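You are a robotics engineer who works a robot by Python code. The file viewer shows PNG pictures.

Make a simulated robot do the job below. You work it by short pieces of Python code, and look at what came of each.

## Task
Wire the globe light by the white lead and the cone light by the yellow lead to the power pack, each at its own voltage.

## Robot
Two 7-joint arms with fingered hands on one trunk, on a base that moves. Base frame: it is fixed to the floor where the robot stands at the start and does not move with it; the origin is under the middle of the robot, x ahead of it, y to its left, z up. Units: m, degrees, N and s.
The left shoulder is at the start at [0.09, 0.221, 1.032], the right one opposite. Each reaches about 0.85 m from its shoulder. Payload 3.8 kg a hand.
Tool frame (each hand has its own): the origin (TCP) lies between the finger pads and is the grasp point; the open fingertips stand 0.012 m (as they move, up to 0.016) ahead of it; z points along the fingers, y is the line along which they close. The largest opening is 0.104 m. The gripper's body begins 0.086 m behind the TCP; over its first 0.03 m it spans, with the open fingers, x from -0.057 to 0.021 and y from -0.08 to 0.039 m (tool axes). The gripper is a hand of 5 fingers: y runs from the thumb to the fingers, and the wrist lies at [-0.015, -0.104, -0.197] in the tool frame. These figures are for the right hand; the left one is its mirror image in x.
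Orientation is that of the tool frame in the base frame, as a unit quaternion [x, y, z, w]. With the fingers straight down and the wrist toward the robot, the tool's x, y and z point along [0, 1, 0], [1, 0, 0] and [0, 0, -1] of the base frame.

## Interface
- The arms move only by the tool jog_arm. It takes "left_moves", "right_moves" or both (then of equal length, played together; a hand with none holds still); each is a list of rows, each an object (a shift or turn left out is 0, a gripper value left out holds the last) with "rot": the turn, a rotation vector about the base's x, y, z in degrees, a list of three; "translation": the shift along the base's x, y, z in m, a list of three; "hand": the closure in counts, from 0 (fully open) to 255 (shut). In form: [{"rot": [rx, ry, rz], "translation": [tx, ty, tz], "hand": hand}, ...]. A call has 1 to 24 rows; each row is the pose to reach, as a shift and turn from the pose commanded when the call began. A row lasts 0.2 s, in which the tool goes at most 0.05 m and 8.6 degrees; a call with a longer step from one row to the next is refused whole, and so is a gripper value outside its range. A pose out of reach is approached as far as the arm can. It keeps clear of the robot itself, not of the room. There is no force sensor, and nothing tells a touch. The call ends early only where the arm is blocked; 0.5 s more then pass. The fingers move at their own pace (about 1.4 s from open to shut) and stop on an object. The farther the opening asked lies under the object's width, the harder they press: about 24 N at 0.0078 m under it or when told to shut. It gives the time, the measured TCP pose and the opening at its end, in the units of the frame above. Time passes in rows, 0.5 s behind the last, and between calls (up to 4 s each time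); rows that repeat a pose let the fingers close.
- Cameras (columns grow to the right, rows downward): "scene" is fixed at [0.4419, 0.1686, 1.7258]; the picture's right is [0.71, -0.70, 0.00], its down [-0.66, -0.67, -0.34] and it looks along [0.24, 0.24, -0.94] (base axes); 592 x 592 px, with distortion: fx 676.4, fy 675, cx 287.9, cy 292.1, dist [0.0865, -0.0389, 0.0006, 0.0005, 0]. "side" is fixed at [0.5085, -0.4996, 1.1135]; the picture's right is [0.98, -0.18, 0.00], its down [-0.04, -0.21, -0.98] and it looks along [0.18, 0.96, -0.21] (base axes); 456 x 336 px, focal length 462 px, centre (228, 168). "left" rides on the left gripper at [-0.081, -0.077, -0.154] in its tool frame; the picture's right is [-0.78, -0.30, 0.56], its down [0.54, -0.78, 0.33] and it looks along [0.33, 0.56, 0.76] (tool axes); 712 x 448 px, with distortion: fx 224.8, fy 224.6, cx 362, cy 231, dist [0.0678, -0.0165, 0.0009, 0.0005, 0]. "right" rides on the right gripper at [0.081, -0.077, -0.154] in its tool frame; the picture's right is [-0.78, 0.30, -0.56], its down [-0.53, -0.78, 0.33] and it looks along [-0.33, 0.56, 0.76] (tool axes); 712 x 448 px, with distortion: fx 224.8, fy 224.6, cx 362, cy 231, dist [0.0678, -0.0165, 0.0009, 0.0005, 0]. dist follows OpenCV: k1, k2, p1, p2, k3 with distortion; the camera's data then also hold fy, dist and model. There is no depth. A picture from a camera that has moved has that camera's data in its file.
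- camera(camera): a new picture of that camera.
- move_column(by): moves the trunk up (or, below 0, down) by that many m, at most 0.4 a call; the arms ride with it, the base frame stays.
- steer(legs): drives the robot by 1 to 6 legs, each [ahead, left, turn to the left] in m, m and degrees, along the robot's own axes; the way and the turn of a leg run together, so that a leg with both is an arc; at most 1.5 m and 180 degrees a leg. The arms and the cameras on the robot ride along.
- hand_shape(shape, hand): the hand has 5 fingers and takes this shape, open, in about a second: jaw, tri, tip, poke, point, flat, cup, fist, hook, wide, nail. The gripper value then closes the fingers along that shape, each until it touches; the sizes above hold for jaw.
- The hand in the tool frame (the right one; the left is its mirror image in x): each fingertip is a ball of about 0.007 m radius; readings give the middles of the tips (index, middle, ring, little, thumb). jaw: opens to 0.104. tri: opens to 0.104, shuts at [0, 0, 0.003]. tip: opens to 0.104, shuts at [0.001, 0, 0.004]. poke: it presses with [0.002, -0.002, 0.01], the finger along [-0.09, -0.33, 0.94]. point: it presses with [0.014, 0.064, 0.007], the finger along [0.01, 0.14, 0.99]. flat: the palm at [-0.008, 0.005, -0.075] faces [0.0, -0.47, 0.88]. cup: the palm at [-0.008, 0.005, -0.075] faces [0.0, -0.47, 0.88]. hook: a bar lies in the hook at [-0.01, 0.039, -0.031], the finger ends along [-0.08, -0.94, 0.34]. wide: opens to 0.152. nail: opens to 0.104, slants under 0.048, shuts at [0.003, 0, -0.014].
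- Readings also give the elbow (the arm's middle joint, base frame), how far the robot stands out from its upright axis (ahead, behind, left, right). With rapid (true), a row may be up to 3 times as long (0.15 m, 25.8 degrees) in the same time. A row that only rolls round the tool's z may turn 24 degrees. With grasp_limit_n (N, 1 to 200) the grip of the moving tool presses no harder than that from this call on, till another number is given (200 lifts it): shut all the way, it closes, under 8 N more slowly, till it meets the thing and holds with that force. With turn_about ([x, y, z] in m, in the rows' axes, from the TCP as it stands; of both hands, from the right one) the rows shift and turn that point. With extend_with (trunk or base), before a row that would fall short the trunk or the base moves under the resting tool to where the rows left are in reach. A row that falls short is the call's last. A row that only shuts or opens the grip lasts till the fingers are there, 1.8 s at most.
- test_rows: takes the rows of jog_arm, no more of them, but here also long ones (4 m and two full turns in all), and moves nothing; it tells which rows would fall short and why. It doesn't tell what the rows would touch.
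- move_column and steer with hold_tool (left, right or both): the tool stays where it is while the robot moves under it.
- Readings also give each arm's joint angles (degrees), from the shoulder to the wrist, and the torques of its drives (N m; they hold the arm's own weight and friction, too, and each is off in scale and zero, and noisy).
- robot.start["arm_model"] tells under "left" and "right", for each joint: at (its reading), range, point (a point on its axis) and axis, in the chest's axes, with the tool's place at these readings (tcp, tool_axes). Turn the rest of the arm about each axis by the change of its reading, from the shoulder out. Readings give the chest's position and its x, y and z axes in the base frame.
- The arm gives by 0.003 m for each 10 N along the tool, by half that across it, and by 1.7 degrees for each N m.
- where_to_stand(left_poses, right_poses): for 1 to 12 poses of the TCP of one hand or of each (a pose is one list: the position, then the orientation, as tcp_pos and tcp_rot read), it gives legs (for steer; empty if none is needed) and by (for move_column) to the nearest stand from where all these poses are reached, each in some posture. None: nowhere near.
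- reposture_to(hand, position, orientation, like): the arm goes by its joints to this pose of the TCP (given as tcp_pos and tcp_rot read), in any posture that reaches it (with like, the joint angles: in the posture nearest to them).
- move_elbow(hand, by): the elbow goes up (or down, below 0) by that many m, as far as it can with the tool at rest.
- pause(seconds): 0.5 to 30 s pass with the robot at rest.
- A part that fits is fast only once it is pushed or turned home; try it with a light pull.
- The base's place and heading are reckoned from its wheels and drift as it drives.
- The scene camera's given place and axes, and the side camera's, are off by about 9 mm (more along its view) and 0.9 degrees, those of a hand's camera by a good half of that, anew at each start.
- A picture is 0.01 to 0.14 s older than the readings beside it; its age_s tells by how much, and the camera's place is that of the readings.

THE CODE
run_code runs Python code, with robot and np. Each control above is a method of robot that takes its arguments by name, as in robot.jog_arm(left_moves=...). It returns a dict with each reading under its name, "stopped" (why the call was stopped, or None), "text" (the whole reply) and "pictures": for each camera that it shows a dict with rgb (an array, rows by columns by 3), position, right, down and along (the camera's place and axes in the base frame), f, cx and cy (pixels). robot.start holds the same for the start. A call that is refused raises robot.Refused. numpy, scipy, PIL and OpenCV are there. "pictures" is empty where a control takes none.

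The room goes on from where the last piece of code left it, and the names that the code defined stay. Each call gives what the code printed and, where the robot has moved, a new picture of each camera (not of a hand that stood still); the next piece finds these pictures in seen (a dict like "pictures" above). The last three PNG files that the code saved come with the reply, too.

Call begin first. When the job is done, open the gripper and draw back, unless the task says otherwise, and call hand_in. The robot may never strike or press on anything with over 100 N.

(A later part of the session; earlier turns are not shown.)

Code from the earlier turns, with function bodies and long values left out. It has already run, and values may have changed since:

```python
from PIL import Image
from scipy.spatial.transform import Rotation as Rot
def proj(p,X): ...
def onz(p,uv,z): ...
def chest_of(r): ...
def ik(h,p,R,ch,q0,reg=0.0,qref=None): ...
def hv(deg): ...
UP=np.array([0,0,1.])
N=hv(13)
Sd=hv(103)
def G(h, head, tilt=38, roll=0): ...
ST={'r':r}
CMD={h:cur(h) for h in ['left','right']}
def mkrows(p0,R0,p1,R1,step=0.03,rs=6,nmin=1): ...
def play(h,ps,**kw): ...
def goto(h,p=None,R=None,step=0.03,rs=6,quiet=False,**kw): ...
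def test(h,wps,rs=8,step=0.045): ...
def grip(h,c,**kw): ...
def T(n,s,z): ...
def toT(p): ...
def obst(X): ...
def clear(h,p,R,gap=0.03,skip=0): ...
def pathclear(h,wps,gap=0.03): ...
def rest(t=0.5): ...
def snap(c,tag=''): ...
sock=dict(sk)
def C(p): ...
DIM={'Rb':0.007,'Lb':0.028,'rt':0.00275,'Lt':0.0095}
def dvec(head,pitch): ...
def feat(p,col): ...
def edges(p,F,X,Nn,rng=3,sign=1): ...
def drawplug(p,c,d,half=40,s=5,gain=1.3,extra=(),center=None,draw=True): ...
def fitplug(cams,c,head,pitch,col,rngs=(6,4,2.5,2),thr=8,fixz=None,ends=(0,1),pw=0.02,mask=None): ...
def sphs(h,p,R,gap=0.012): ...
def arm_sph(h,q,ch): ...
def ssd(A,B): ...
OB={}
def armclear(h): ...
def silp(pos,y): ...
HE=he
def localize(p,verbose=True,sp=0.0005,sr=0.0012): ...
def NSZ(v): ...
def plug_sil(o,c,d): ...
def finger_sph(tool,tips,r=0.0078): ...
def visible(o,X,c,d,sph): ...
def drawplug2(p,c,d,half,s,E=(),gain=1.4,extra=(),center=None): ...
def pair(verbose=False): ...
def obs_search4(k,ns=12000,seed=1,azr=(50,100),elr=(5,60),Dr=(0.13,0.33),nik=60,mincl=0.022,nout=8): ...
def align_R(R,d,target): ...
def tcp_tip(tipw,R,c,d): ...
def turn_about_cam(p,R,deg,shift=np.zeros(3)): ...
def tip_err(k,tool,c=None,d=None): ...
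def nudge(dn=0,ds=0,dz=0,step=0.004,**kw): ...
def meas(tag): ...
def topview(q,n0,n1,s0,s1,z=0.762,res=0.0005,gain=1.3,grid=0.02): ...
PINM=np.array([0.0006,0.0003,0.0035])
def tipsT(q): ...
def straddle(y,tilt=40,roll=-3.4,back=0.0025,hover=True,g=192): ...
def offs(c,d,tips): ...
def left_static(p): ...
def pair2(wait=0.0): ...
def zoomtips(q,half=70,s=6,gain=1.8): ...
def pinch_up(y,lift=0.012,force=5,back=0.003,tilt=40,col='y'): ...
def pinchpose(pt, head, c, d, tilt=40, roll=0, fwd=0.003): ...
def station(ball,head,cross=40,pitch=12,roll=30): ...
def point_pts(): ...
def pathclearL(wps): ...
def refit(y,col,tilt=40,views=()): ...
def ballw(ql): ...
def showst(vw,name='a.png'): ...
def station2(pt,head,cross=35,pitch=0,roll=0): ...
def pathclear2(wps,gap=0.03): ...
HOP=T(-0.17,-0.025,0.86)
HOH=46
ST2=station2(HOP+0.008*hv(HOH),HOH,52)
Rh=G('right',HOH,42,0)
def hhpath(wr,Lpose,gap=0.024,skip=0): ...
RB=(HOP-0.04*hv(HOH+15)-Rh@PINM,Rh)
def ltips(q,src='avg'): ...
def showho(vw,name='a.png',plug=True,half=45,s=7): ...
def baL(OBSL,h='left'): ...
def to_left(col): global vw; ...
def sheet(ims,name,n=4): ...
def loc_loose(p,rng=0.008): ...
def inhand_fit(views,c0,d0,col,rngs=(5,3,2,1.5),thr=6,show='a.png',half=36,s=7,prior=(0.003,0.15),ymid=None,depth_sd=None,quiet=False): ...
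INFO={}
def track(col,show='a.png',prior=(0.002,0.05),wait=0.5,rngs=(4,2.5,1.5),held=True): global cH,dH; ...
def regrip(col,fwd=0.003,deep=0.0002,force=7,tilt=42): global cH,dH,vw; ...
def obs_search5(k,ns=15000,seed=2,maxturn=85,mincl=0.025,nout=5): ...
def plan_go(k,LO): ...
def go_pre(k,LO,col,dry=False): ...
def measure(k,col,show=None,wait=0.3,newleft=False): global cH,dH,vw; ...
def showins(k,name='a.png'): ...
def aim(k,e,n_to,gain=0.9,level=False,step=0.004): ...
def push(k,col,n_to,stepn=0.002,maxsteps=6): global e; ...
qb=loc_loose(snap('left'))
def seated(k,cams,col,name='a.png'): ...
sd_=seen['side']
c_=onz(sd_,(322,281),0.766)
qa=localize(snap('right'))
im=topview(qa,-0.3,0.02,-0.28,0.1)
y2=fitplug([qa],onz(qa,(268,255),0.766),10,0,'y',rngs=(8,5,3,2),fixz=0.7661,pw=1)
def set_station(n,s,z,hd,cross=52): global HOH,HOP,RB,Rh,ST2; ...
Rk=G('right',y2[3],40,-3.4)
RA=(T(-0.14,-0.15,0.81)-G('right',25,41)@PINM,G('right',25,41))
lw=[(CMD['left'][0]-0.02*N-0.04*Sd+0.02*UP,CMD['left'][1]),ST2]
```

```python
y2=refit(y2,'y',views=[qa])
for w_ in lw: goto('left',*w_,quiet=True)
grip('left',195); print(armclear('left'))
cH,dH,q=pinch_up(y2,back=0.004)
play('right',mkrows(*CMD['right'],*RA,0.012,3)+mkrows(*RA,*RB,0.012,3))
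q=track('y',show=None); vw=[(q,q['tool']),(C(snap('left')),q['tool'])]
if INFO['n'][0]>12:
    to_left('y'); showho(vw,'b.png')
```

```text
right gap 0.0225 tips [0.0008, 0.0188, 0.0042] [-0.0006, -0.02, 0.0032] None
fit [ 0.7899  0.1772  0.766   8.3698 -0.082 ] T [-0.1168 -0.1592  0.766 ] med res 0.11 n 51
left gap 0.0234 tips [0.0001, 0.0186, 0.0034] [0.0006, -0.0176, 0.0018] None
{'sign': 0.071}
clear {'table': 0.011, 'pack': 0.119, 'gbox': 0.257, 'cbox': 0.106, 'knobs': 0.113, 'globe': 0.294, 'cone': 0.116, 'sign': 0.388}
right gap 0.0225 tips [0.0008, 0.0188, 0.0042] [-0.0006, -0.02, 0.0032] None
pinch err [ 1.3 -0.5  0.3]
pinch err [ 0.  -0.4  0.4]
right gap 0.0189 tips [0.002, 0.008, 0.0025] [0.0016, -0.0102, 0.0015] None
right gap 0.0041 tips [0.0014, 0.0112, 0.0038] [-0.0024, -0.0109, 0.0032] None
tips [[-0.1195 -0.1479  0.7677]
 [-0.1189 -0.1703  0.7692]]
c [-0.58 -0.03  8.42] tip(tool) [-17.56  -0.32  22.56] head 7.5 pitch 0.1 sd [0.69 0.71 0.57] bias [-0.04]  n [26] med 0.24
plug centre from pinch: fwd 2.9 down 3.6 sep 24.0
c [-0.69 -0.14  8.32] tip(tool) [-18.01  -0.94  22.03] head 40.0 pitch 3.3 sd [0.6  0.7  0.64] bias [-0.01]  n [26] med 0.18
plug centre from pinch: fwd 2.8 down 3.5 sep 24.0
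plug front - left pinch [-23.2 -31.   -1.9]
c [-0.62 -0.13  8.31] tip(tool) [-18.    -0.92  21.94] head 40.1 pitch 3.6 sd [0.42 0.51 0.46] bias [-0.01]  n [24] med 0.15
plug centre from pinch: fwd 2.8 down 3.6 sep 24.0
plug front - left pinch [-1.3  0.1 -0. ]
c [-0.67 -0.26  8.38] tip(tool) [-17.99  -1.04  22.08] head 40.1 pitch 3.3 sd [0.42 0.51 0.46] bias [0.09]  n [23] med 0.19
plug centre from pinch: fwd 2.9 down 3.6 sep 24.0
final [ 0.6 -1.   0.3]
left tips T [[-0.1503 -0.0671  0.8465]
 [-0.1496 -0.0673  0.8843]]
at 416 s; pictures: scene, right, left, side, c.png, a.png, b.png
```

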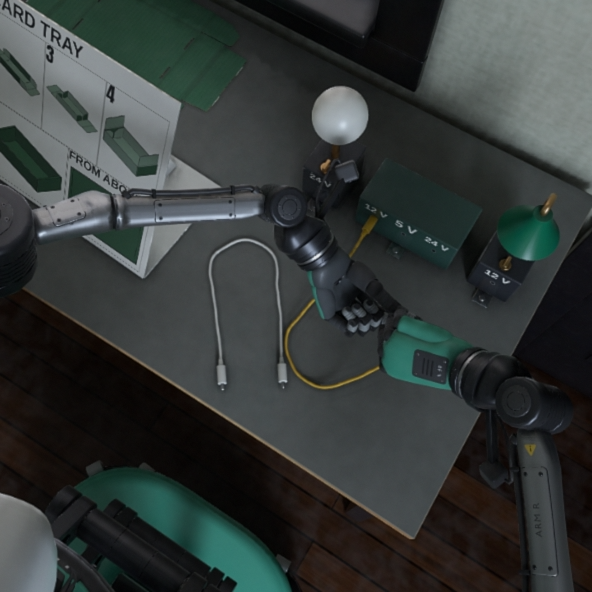

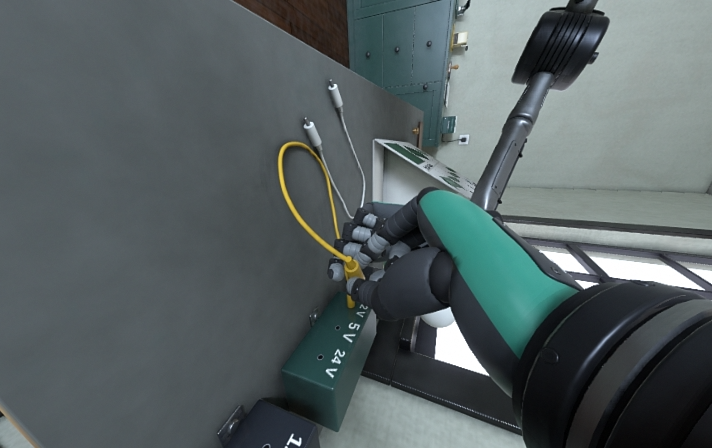

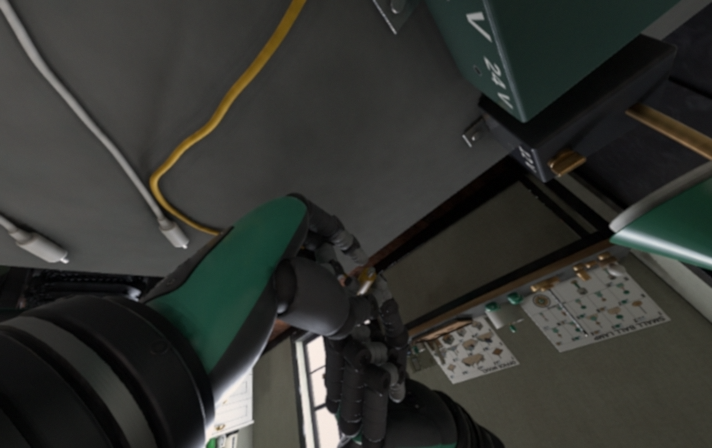

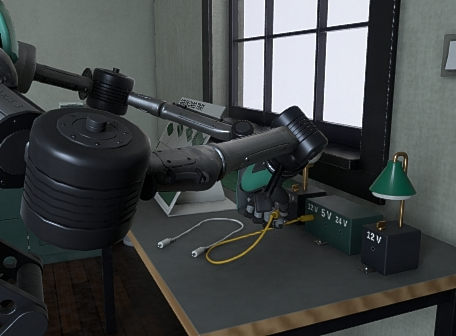

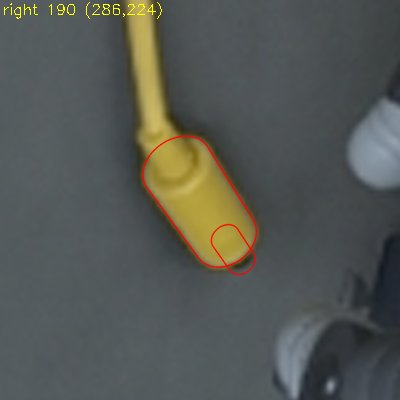

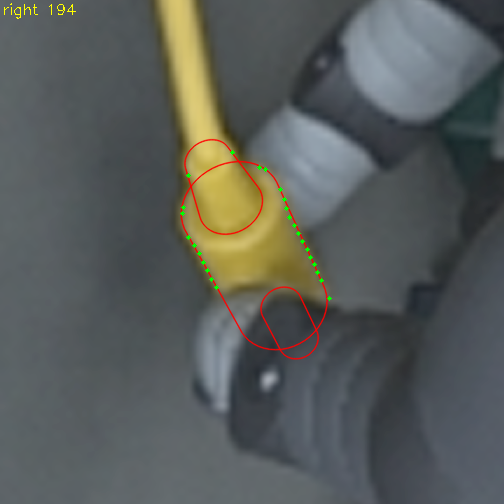

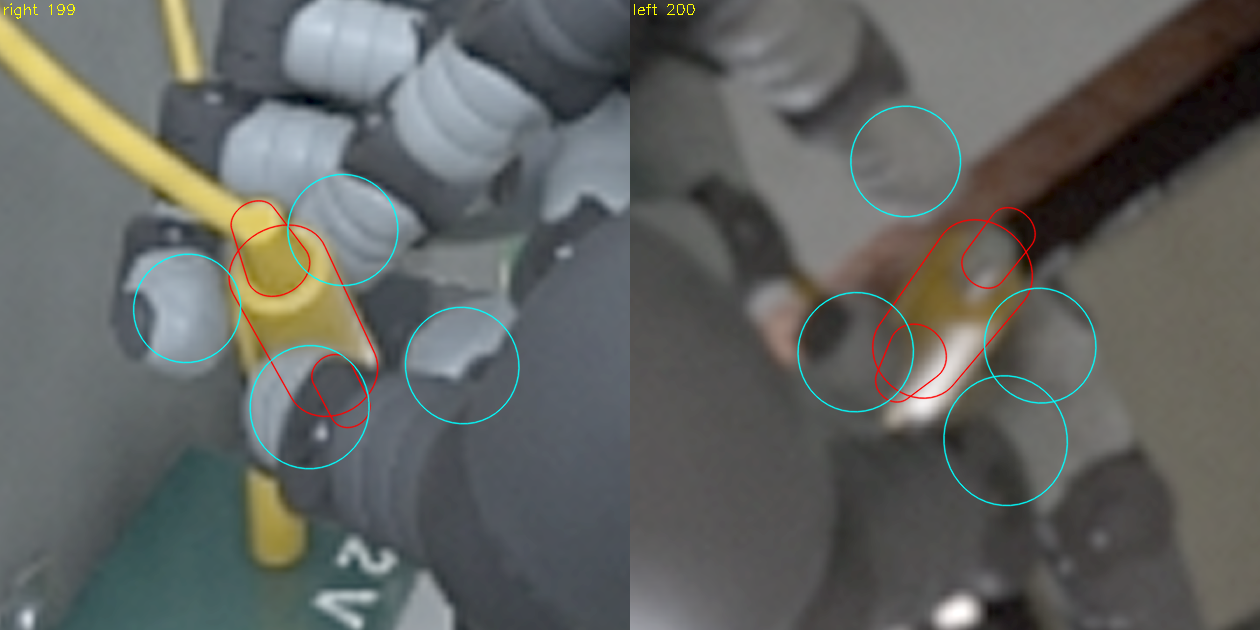

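```python
grip('left',255,grasp_limit_n=6); rest(1.0); lt=np.array(ST['r']['left_fingertips']); sep=np.linalg.norm(lt[0]-lt[4]); print('left sep',sep)
q=track('y',show=None,wait=0)
if 0.021<sep<0.027: regrip('y',deep=0.0,fwd=0.0035)
```

```text
left gap 0.0121 tips [-0.0012, 0.0113, 0.0037] [0.0, -0.0108, 0.0017] None
left sep 0.02222273610516941
c [-0.43 -0.18  8.38] tip(tool) [-17.37  -1.44  22.52] head 38.9 pitch 1.8 sd [0.76 0.86 0.87] bias [-0.16]  n [24] med 0.39
plug centre from pinch: fwd 2.8 down 3.7 sep 24.0
right gap 0.0231 tips [0.0001, 0.0178, 0.0038] [0.0001, -0.0193, 0.003] None
c [-0.2  -0.11  8.46] tip(tool) [-16.91  -0.45  22.92] head 41.3 pitch 0.8 sd [0.23 0.36 0.35] bias [-0.15]  n [34] med 0.4
plug centre from pinch: fwd 3.4 down 3.8 sep 36.0
left gap 0.0125 [-0.0012, 0.0113, 0.0037] [-0.0006, -0.0109, 0.0016]
pinch - aim [-0.   0.1  3.2]
c [-2.08 -0.07  6.58] tip(tool) [-18.41   0.21  21.47] head 41.9 pitch 0.3 sd [0.19 0.3  0.31] bias [-0.14]  n [35] med 0.36
pinch - aim [-0.2  0.   0.5]
right gap 0.0084 tips [0.0011, 0.0103, 0.0038] [0.0003, -0.0126, 0.0029] None
c [-2.02 -1.1   6.74] tip(tool) [-18.03  -1.39  21.97] head 40.4 pitch -1.0 sd [0.86 0.92 0.79] bias [-0.1]  n [20] med 0.43
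plug centre from pinch: fwd 4.7 down 0.1 sep 22.6
[[ 0.0024  0.0099  0.004 ]
 [ 0.0003 -0.0126  0.0029]]
at 424 s; pictures: scene, left, side, a.png
```

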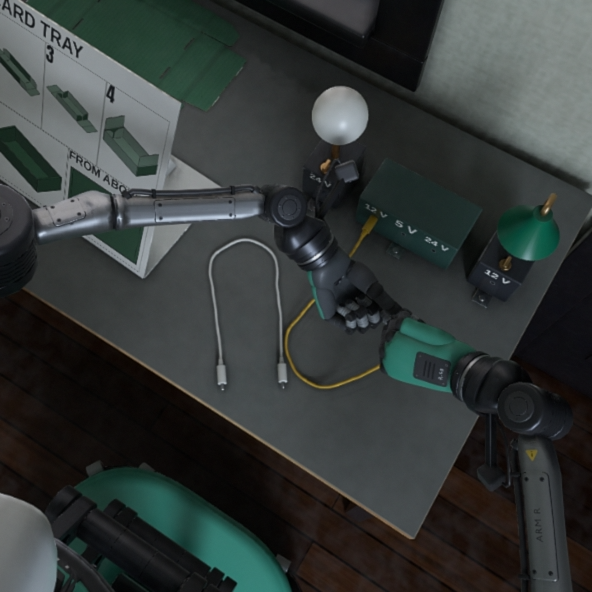

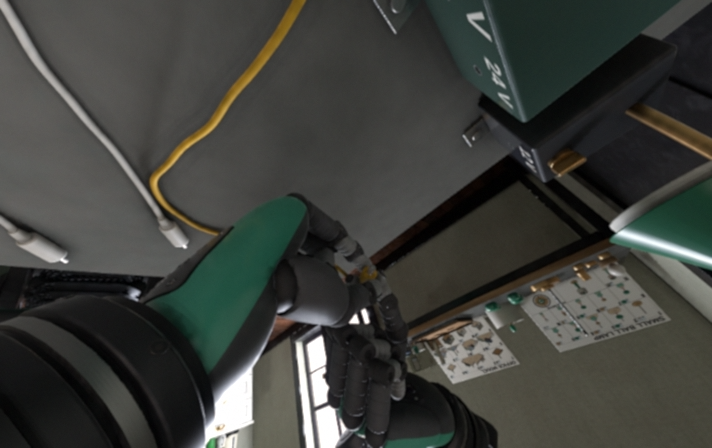

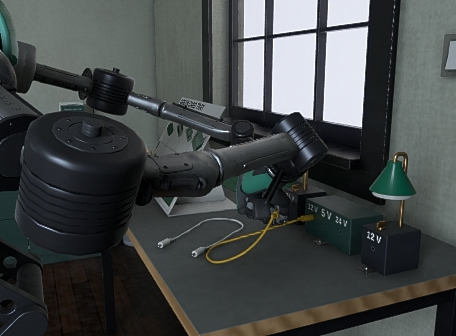

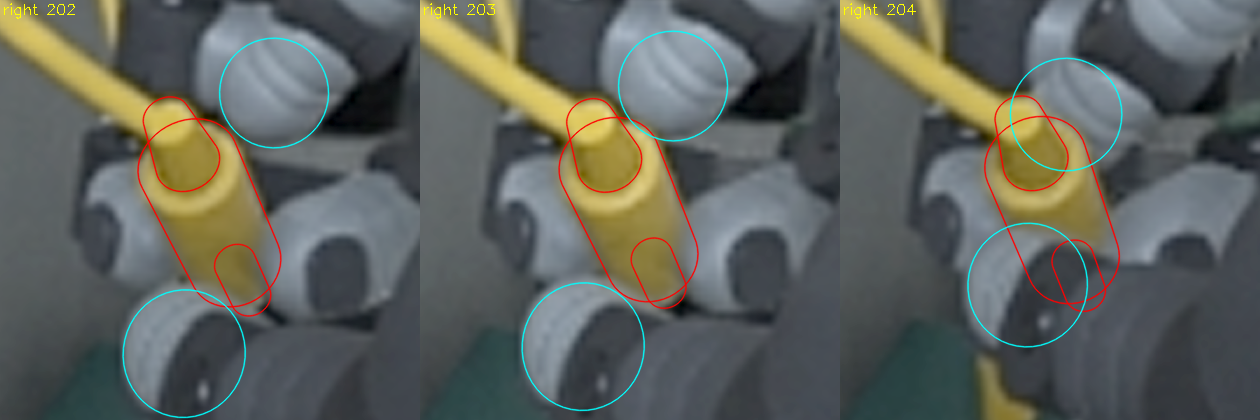

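```python
def go_pre(k,LO,mid,dry=False,lmid=None):
    R0=CMD['right'][1]; Rins=align_R(G('right',13,42,0),dH,N); s0=toT(sock[k])[1]; Rm=align_R(G('right',mid[3],42,0),dH,hv(mid[3]))
    w=[(CMD['right'][0]-0.04*hv(HOH+15),R0),(T(*mid[:3])-Rm@cH,Rm)]
    w2=[(tcp_tip(T(-0.045,s0-0.005,0.805),Rins,cH,dH),Rins),(tcp_tip(sock[k]-0.012*N,Rins,cH,dH),Rins)]
    lw=[lmid if lmid is not None else ((ST2[0]+LO[0])/2-0.01*N,Rot.from_matrix([ST2[1],LO[1]]).mean().as_matrix()),LO]
    a=hhpath(w,ST2); b=hhpath([w[1]]+w2,LO); m=9; p0,R0_=CMD['left']
    for p_,R_ in lw:
        for pp,RR in mkrows(p0,R0_,p_,R_,0.01,3): m=min(m,ssd(sphs('left',pp,RR,0.024),sphs('right',*w[1],0.012)))
        p0,R0_=p_,R_
    cl=pathclear('left',lw,0.024); cr=pathclear('right',w+w2,0.012)
    print(a,b,round(m,3),min(cl.values()),min(cr.values()),'at home',{a_:b_ for a_,b_ in clear('right',tcp_tip(sock[k]+0.0095*N,Rins,cH,dH),Rins,0.01).items() if b_<0.04})
    if dry or min(a,b,m,min(cl.values()),min(cr.values()))<0.018: print('not run'); return False
    grip('left',190)
    play('right',mkrows(*CMD['right'],*w[0],0.01)+mkrows(*w[0],*w[1],0.015,4))
    play('left',mkrows(*CMD['left'],*lw[0],0.025)+mkrows(*lw[0],*lw[1],0.025))
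    play('right',mkrows(*CMD['right'],*w2[0],0.018,4)+mkrows(*w2[0],*w2[1],0.01))
    return True
a_,b_=OB['cone'][0],OB['cone'][3]
LO=((a_[8]+b_[8])/2+0.008*UP,Rot.from_matrix([a_[9],b_[9]]).mean().as_matrix()); print('cam',toT(LO[0]+LO[1]@HE['left'][0]),'tcp',toT(LO[0]))
if go_pre('cone',LO,(-0.10,-0.15,0.82,20)):
    e=measure('cone','y',newleft=True); showins('cone')
```

```text
cam [-0.0804  0.0522  0.9072] tcp [-0.2051 -0.0892  0.8671]
0.0136 0.023 0.021 0.043 0.031 at home {'table': 0.033, 'pack': 0.03, 'cbox': 0.01, 'knobs': 0.024, 'cone': 0.022}
not run
at 424 s; pictures: none, as the robot has not moved
```

```python
import inspect
for mid in [(-0.14,-0.165,0.82,30),(-0.14,-0.18,0.82,30),(-0.13,-0.17,0.82,20),(-0.15,-0.17,0.83,35)]:
    try:
        print(mid); go_pre('cone',LO,mid,dry=True)
    except Exception as ex:
        print('ERR',ex)
```

```text
(-0.14, -0.165, 0.82, 30)
0.0333 0.0285 0.027 0.043 0.031 at home {'table': 0.033, 'pack': 0.03, 'cbox': 0.01, 'knobs': 0.024, 'cone': 0.022}
not run
(-0.14, -0.18, 0.82, 30)
0.0349 0.0343 0.041 0.043 0.031 at home {'table': 0.033, 'pack': 0.03, 'cbox': 0.01, 'knobs': 0.024, 'cone': 0.022}
not run
(-0.13, -0.17, 0.82, 20)
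0.0293 0.027 0.032 0.043 0.031 at home {'table': 0.033, 'pack': 0.03, 'cbox': 0.01, 'knobs': 0.024, 'cone': 0.022}
not run
(-0.15, -0.17, 0.83, 35)
0.0357 0.0298 0.033 0.043 0.031 at home {'table': 0.033, 'pack': 0.03, 'cbox': 0.01, 'knobs': 0.024, 'cone': 0.022}
not run
at 424 s; pictures: none, as the robot has not moved
```

```python
ok=go_pre('cone',LO,(-0.14,-0.18,0.82,30))
if ok:
    e=measure('cone','y',newleft=True); showins('cone')
```

```text
0.0349 0.0343 0.041 0.043 0.031 at home {'table': 0.033, 'pack': 0.03, 'cbox': 0.01, 'knobs': 0.024, 'cone': 0.022}
left gap 0.027 tips [-0.0005, 0.0191, 0.0033] [-0.0002, -0.0207, 0.0028] None
loc left 1 [ 1.11  1.99 -0.82  0.27  0.34  0.85]
tip [-11.63  -1.     0.19] yaw -0.6 pitch -0.5 | c [-1.6 -2.1  5.7] off(n,s,z) [ 3.   0.1 -0.5] | arm [ 1.4  0.3 -0. ] [21, 21] [0.08 0.33 0.21] Lres [0.05 0.18] sep 23.1 t 432.4
at 432 s; pictures: scene, right, left, side, a.png
```

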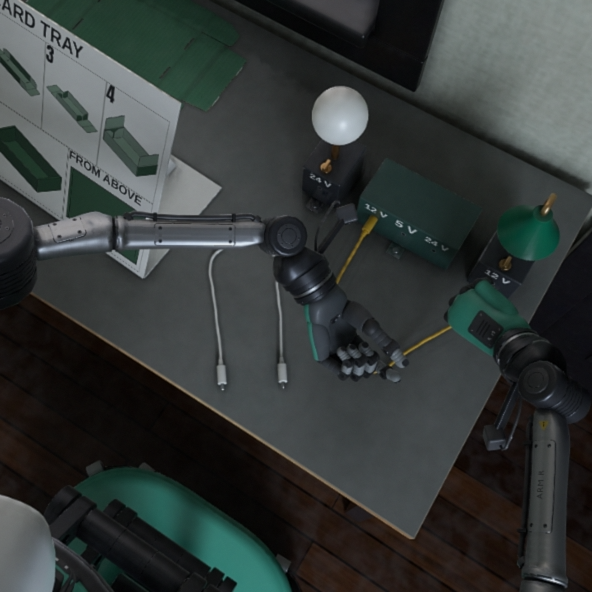

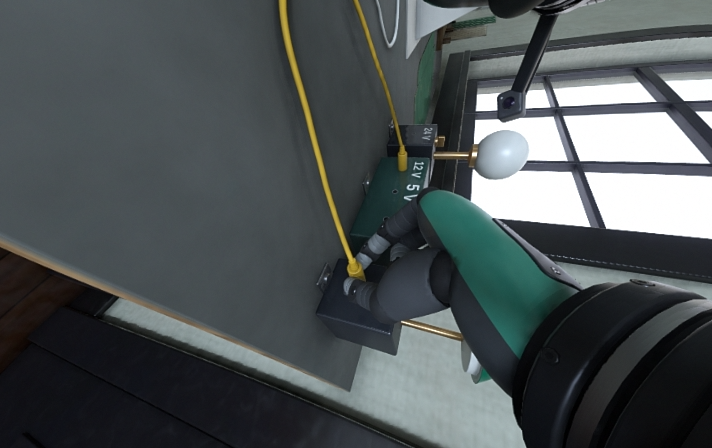

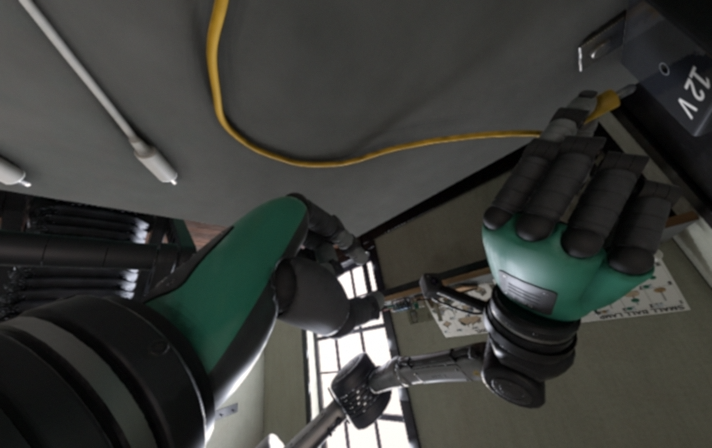

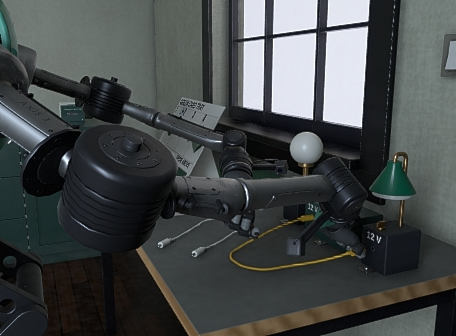

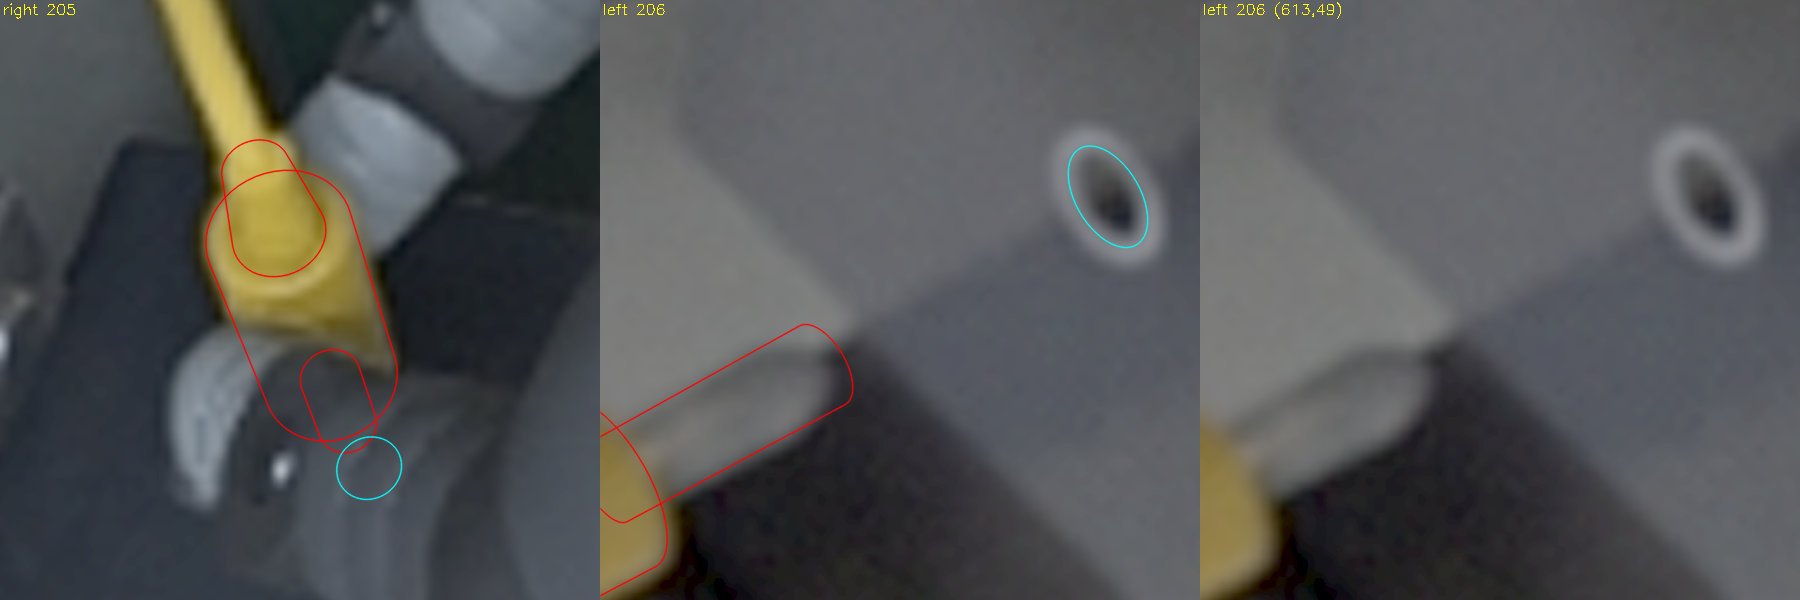

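```python
aim('cone',e,-0.005,level=True); e=measure('cone','y')
for it in range(3):
    aim('cone',e,-0.002); e=measure('cone','y')
    if np.hypot(e[1],e[2])<0.0005: break
showins('cone')
```

```text
tip [-5.29 -0.6   0.64] yaw -0.4 pitch 0.5 | c [-1.9 -1.8  6.3] off(n,s,z) [ 3.6  0.4 -0.6] | arm [ 0.5 -0.4  0.5] [22, 19] [0.07 0.29 0.18] Lres [-0.01  0.16] sep 23.1 t 433.5
tip [-2.06  0.75 -0.15] yaw -0.3 pitch 0.5 | c [-1.9 -2.1  5.9] off(n,s,z) [ 3.3  0.1 -0.4] | arm [0.7 0.6 0.1] [22, 21] [0.07 0.28 0.17] Lres [-0.02  0.21] sep 23.1 t 434.6
tip [-1.57  0.38 -0.11] yaw 0.1 pitch 0.6 | c [-1.7 -2.   5.8] off(n,s,z) [ 3.1  0.2 -0.4] | arm [ 1.4  0.7 -0. ] [22, 20] [0.07 0.28 0.18] Lres [0.08 0.07] sep 23.1 t 435.7
at 436 s; pictures: scene, right, side, a.png
```

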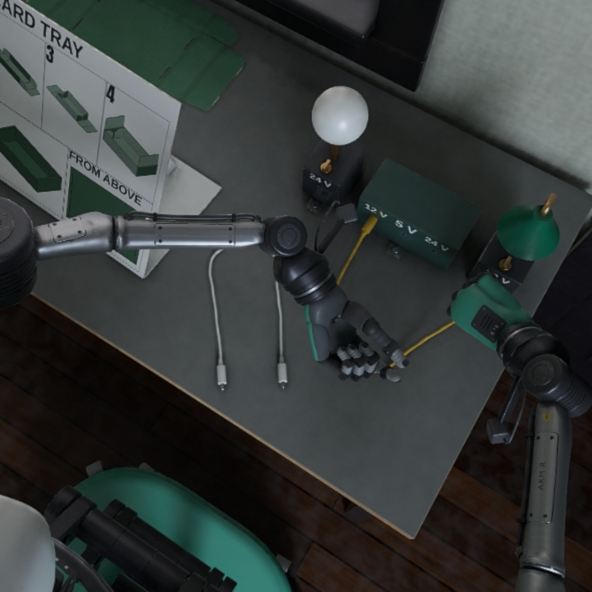

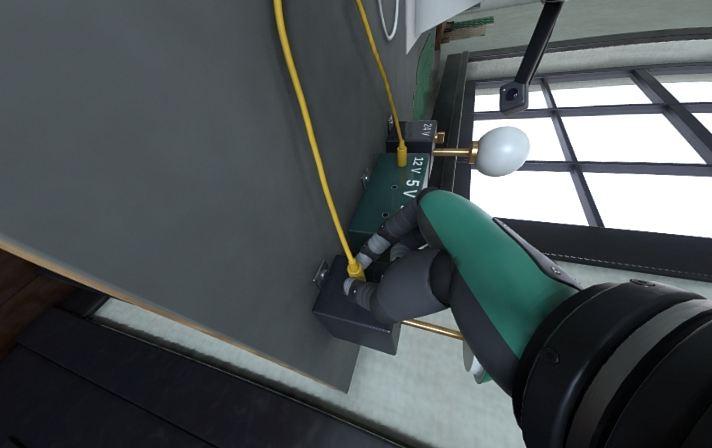

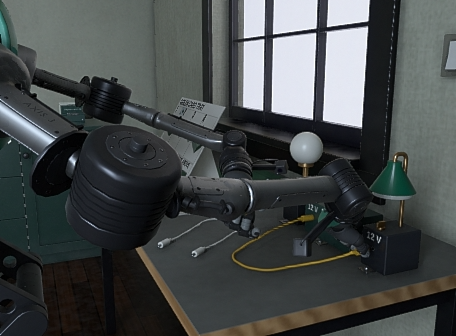

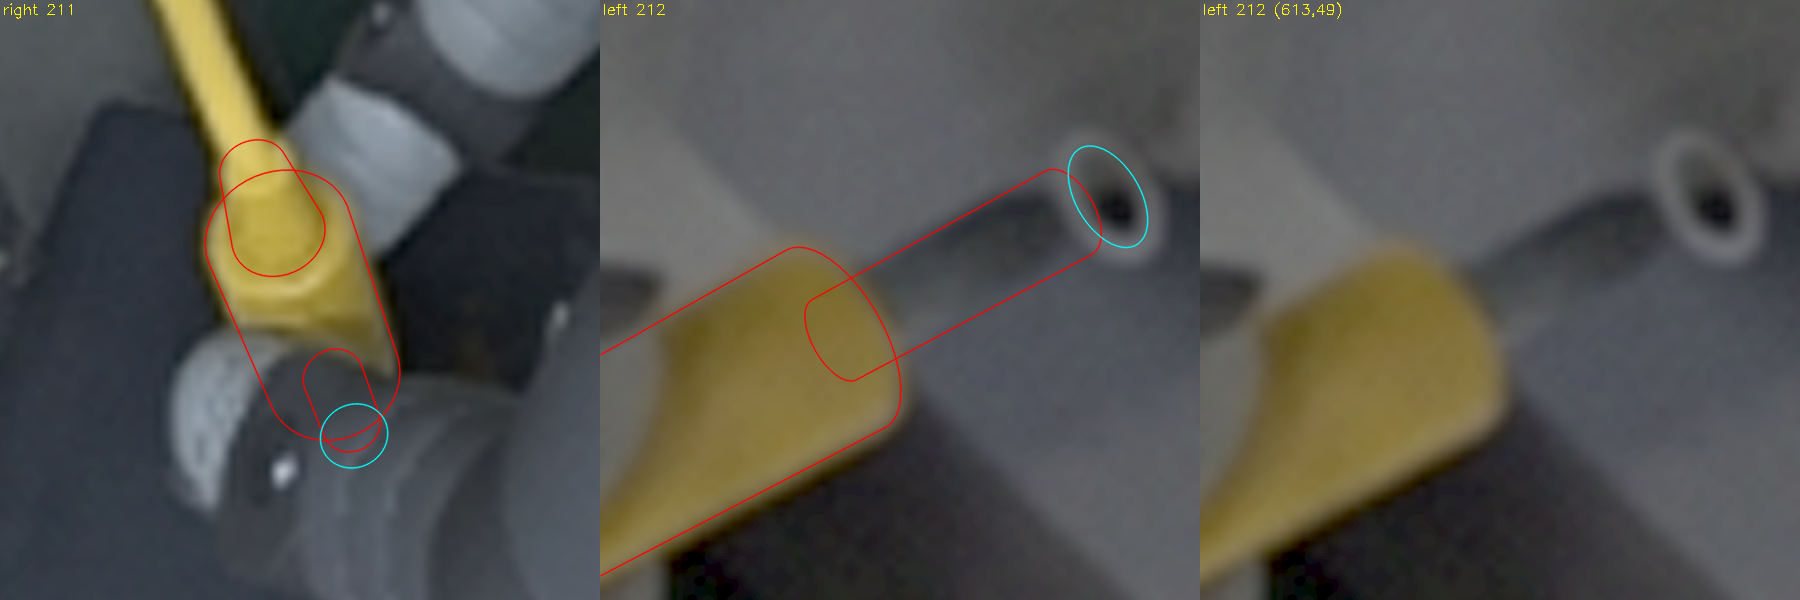

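```python
push('cone','y',0.005); showins('cone')
```

```text
tip [ 0.29 -0.44  0.28] yaw -0.9 pitch 1.2 | c [-1.8 -1.9  6. ] off(n,s,z) [ 3.4  0.3 -0.5] | arm [1.  0.4 0.2] [23, 20] [0.07 0.26 0.18] Lres [0.11 0.22] sep 23.1 t 437.0
tip [ 1.71 -0.35  0.14] yaw -1.8 pitch 1.6 | c [-1.4 -1.7  6. ] off(n,s,z) [ 3.   0.5 -0.8] | arm [0.8 0.4 0.3] [23, 20] [0.07 0.27 0.18] Lres [ 0.44 -0.26] sep 23.1 t 438.6
tip [3.07 0.18 0.02] yaw -0.9 pitch 1.9 | c [-1.  -1.5  5.8] off(n,s,z) [ 2.6  0.7 -0.9] | arm [0.5 0.2 0.2] [24, 19] [0.07 0.25 0.17] Lres [ 0.25 -0.87] sep 23.1 t 440.1
tip [ 4.16  0.22 -0.01] yaw -0.6 pitch 3.4 | c [-1.1 -1.8  5.2] off(n,s,z) [ 2.2  0.4 -0.5] | arm [ 0.   0.5 -0.8] [24, 20] [0.07 0.24 0.17] Lres [ 0.9 -1. ] sep 23.1 t 441.1
tip [ 4.68  0.12 -0.07] yaw -1.2 pitch 2.5 | c [-1.  -1.6  5.5] off(n,s,z) [ 2.4  0.7 -0.7] | arm [-1.   0.3 -0.3] [24, 18] [0.08 0.27 0.19] Lres [ 1.03 -1.27] sep 23.1 t 442.2
tip [4.14 0.16 0.03] yaw -0.3 pitch 2.2 | c [-0.7 -1.7  5. ] off(n,s,z) [ 1.9  0.5 -0.5] | arm [-1.8  0.2 -0.2] [25, 19] [0.07 0.24 0.17] Lres [-0.51 -0.19] sep 23.1 t 443.0
at 443 s; pictures: scene, right, side, a.png
```

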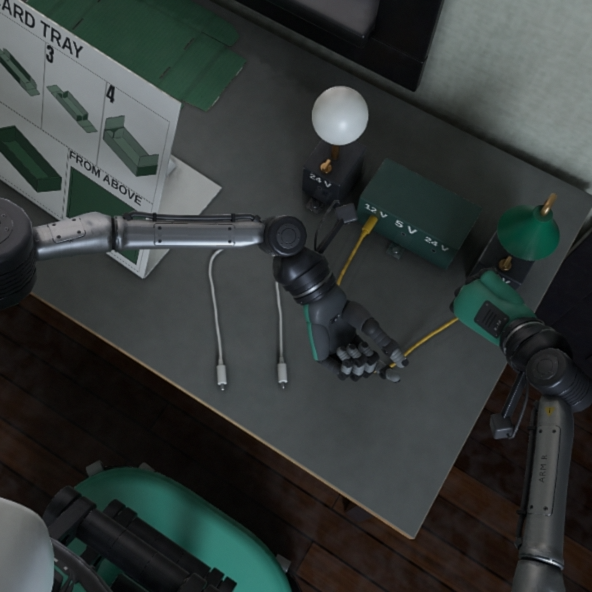

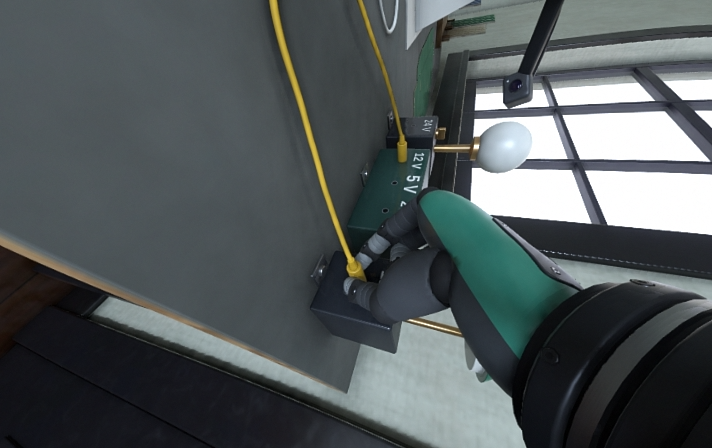

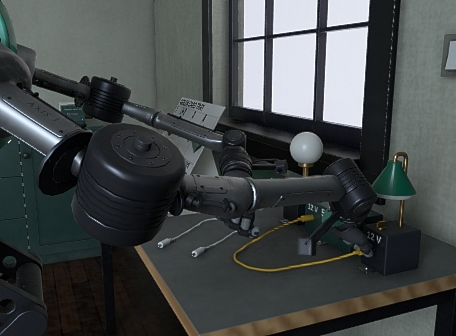

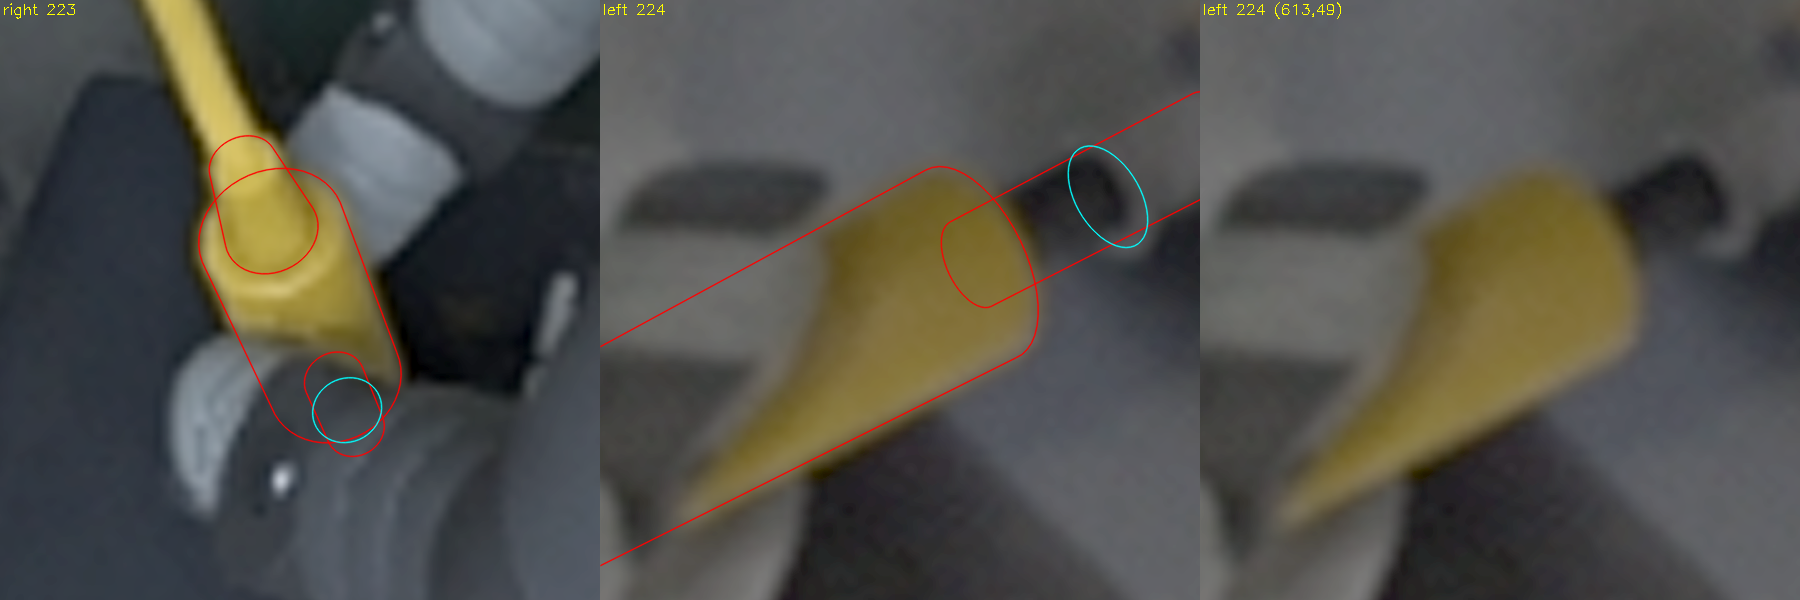

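```python
ST['r']=robot.jog_arm(right_moves=[{'translation':[0,0,0]}]*3,grasp_limit_n=18)
e=measure('cone','y')
for i in range(4):
    nudge(0.0015,0,0,step=0.001,quiet=True); e=measure('cone','y')
    if e[0]>0.0088: break
showins('cone')
```

```text
tip [4.35 0.58 0.16] yaw 2.3 pitch 2.9 | c [-0.4 -1.5  5.1] off(n,s,z) [ 2.6 -0.3  0.5] | arm [-1.4 -0.6 -0.1] [20, 20] [0.07 0.28 0.2 ] Lres [-0.3  -0.24] sep 20.3 t 444.1
tip [5.   0.7  0.01] yaw 0.2 pitch 5.3 | c [-0.3 -1.6  4.7] off(n,s,z) [ 2.2 -0.4  0.7] | arm [-1.8  0.4 -1.3] [22, 20] [0.07 0.24 0.19] Lres [ 0.02 -0.85] sep 20.3 t 445.5
tip [ 5.36  0.66 -0.02] yaw -0.2 pitch 4.7 | c [ 0.2 -1.2  5. ] off(n,s,z) [2.3 0.4 0.5] | arm [-2.9  0.1 -0.6] [23, 18] [0.08 0.28 0.22] Lres [ 0.17 -1.16] sep 21.1 t 446.7
tip [ 5.59  0.38 -0.01] yaw -1.4 pitch 4.4 | c [ 0.3 -1.2  5.1] off(n,s,z) [2.3 0.4 0.3] | arm [-4.1  0.3 -0.3] [22, 17] [0.08 0.29 0.22] Lres [ 0.2  -1.24] sep 21.1 t 447.7
tip [ 8.2   0.91 -0.17] yaw 0.1 pitch 2.9 | c [ 0.4 -1.1  4.9] off(n,s,z) [2.1 0.5 0.4] | arm [-2.8  0.2  0.1] [23, 13] [0.11 0.35 0.26] Lres [-0.12 -0.85] sep 21.1 t 448.8
at 449 s; pictures: scene, right, side, a.png
```

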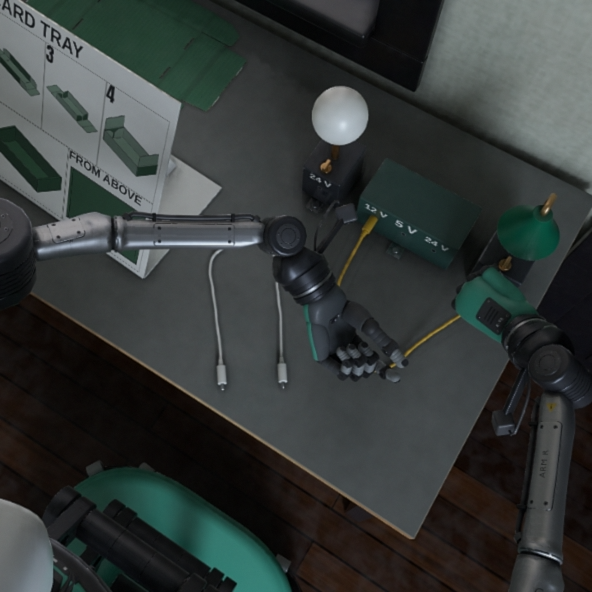

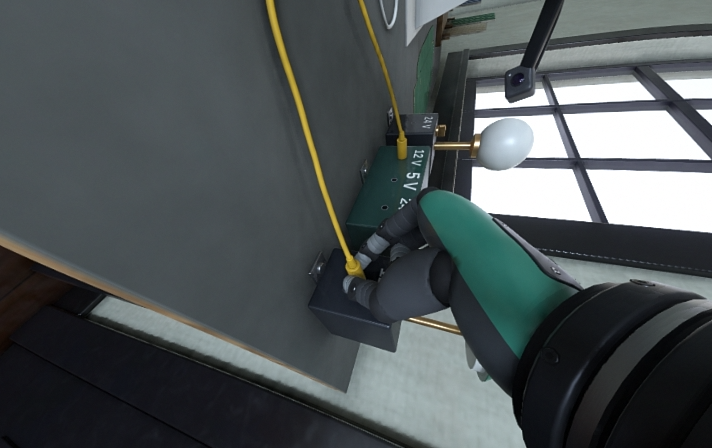

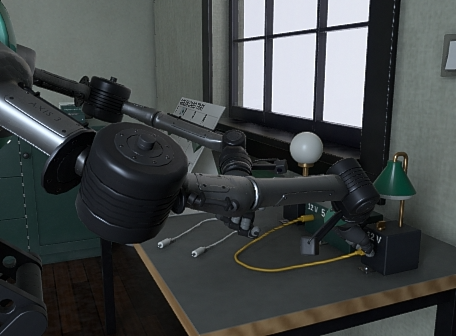

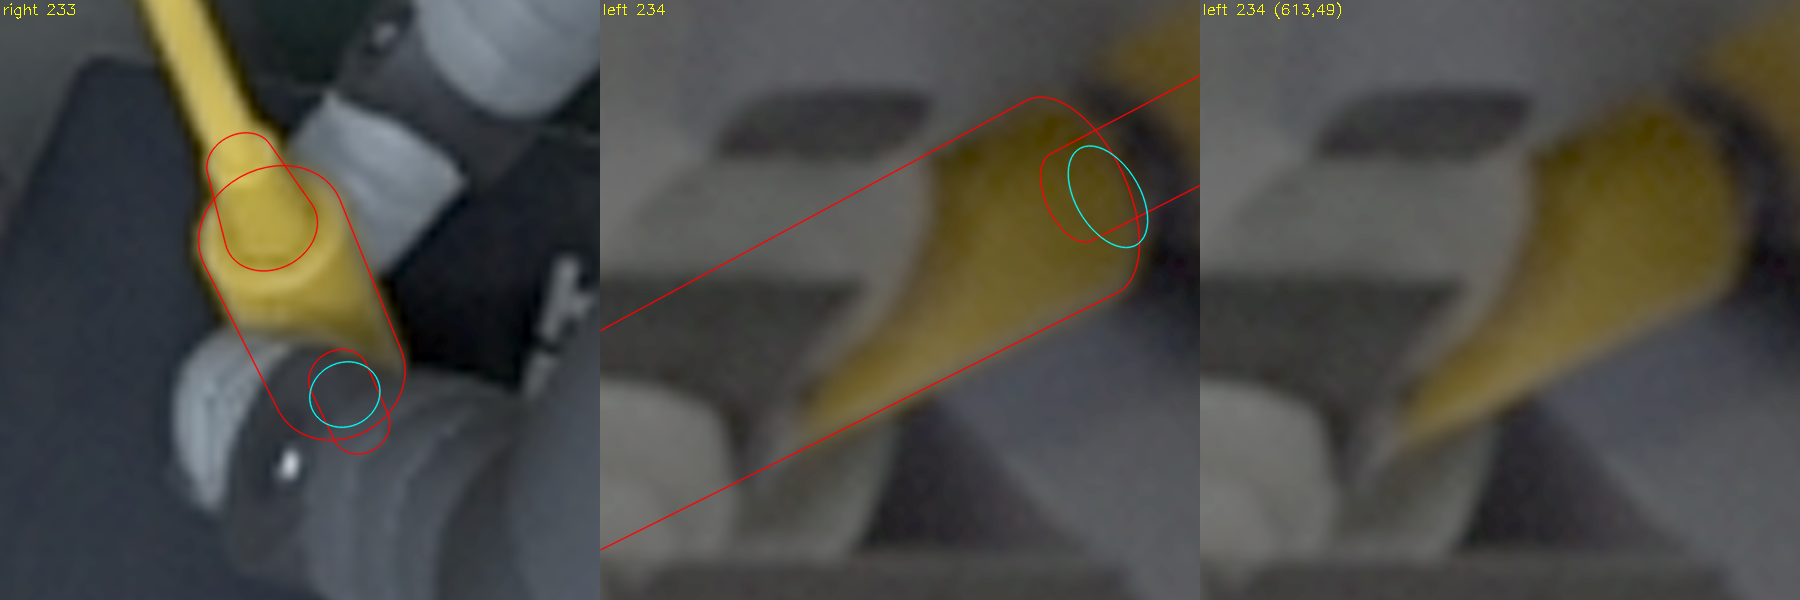

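```python
ims=[]
for i in range(2):
    nudge(0.0015,-0.0002,0.0002,step=0.001,quiet=True); e=measure('cone','y')
    ims.append(drawplug(vw[1][0],sock['cone']-0.004*N,N,24,12,1.9,draw=False))
sheet(ims,'b.png',2)
showins('cone')
```

```text
tip [ 9.7   0.94 -0.14] yaw 0.6 pitch 2.9 | c [ 0.3 -1.1  4.8] off(n,s,z) [2.2 0.5 0.5] | arm [-2.9  0.2 -0.3] [23, 6] [0.77 0.45 0.33] Lres [ 0.13 -0.99] sep 21.1 t 449.9
tip [10.96  0.94 -0.15] yaw -0.4 pitch 2.9 | c [ 0.  -0.6  5.5] off(n,s,z) [ 3.1  0.8 -0.2] | arm [-3.7  0.3 -0.2] [21, 5] [0.91 0.5  0.32] Lres [ 0.74 -1.92] sep 20.8 t 451.1
at 451 s; pictures: scene, side, b.png, a.png
```

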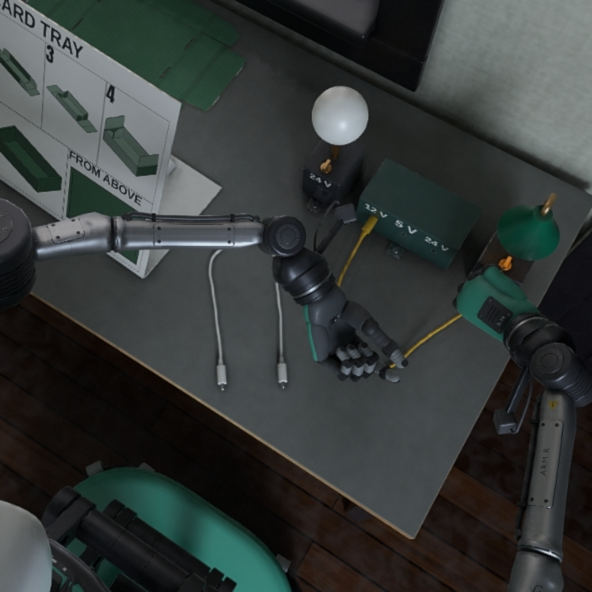

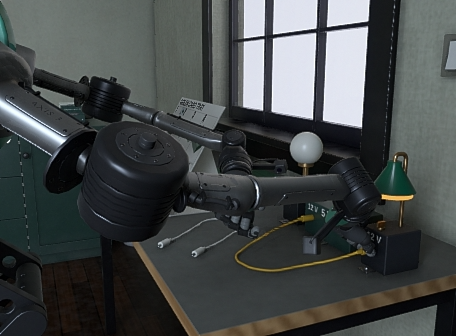

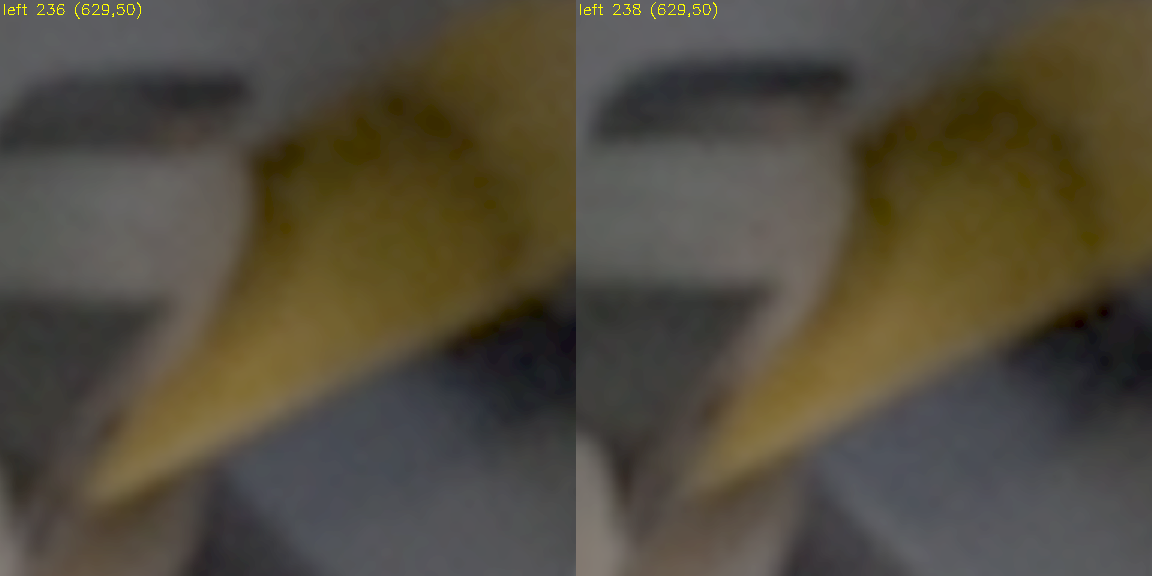

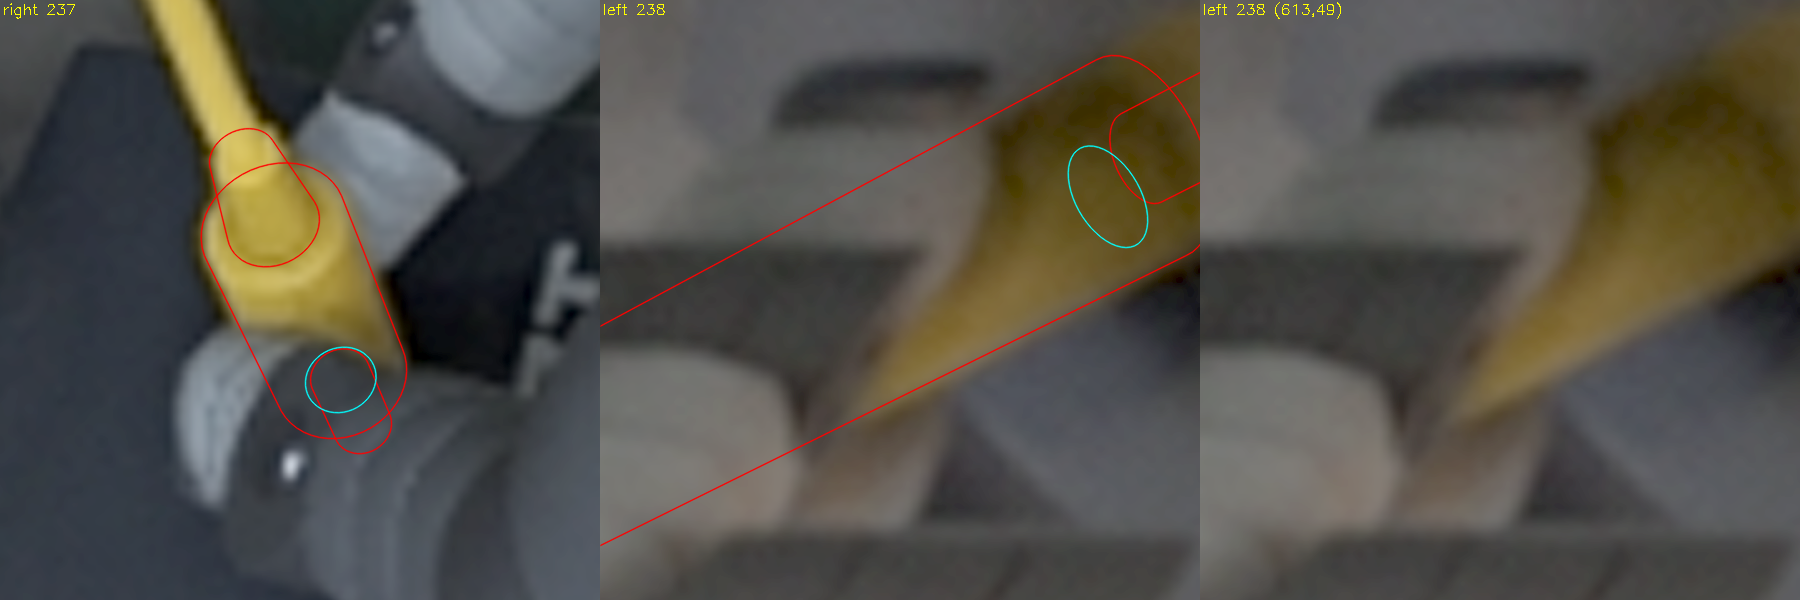

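```python
nudge(-0.004,0,0,step=0.002,quiet=True)
grip('right',196,grasp_limit_n=200)
R_=CMD['right'][1]
nudge(-0.012,0,0.012,step=0.006,quiet=True); qa=localize(snap('right'),False)
nudge(-0.03,0,0.03,step=0.01,quiet=True); rest(); qa=localize(snap('right'),False); qb=left_static(snap('left'))
seated('cone',[qa,qb],'y')
```

```text
right gap 0.0241 tips [0.0001, 0.0189, 0.0041] [0.0002, -0.0197, 0.0033] None
fit [ 0.8952  0.2167  0.7998 12.7964 -0.9631] T [-0.0052 -0.1443  0.7998] med res 0.12 n 34
gap of shoulder to front if fit holds, mm -7.8 front/rear edge offsets [(np.float64(-7.1), np.float64(-4.5)), (np.float64(0.7), np.float64(-0.7))]
at 456 s; pictures: scene, right, side, a.png
```

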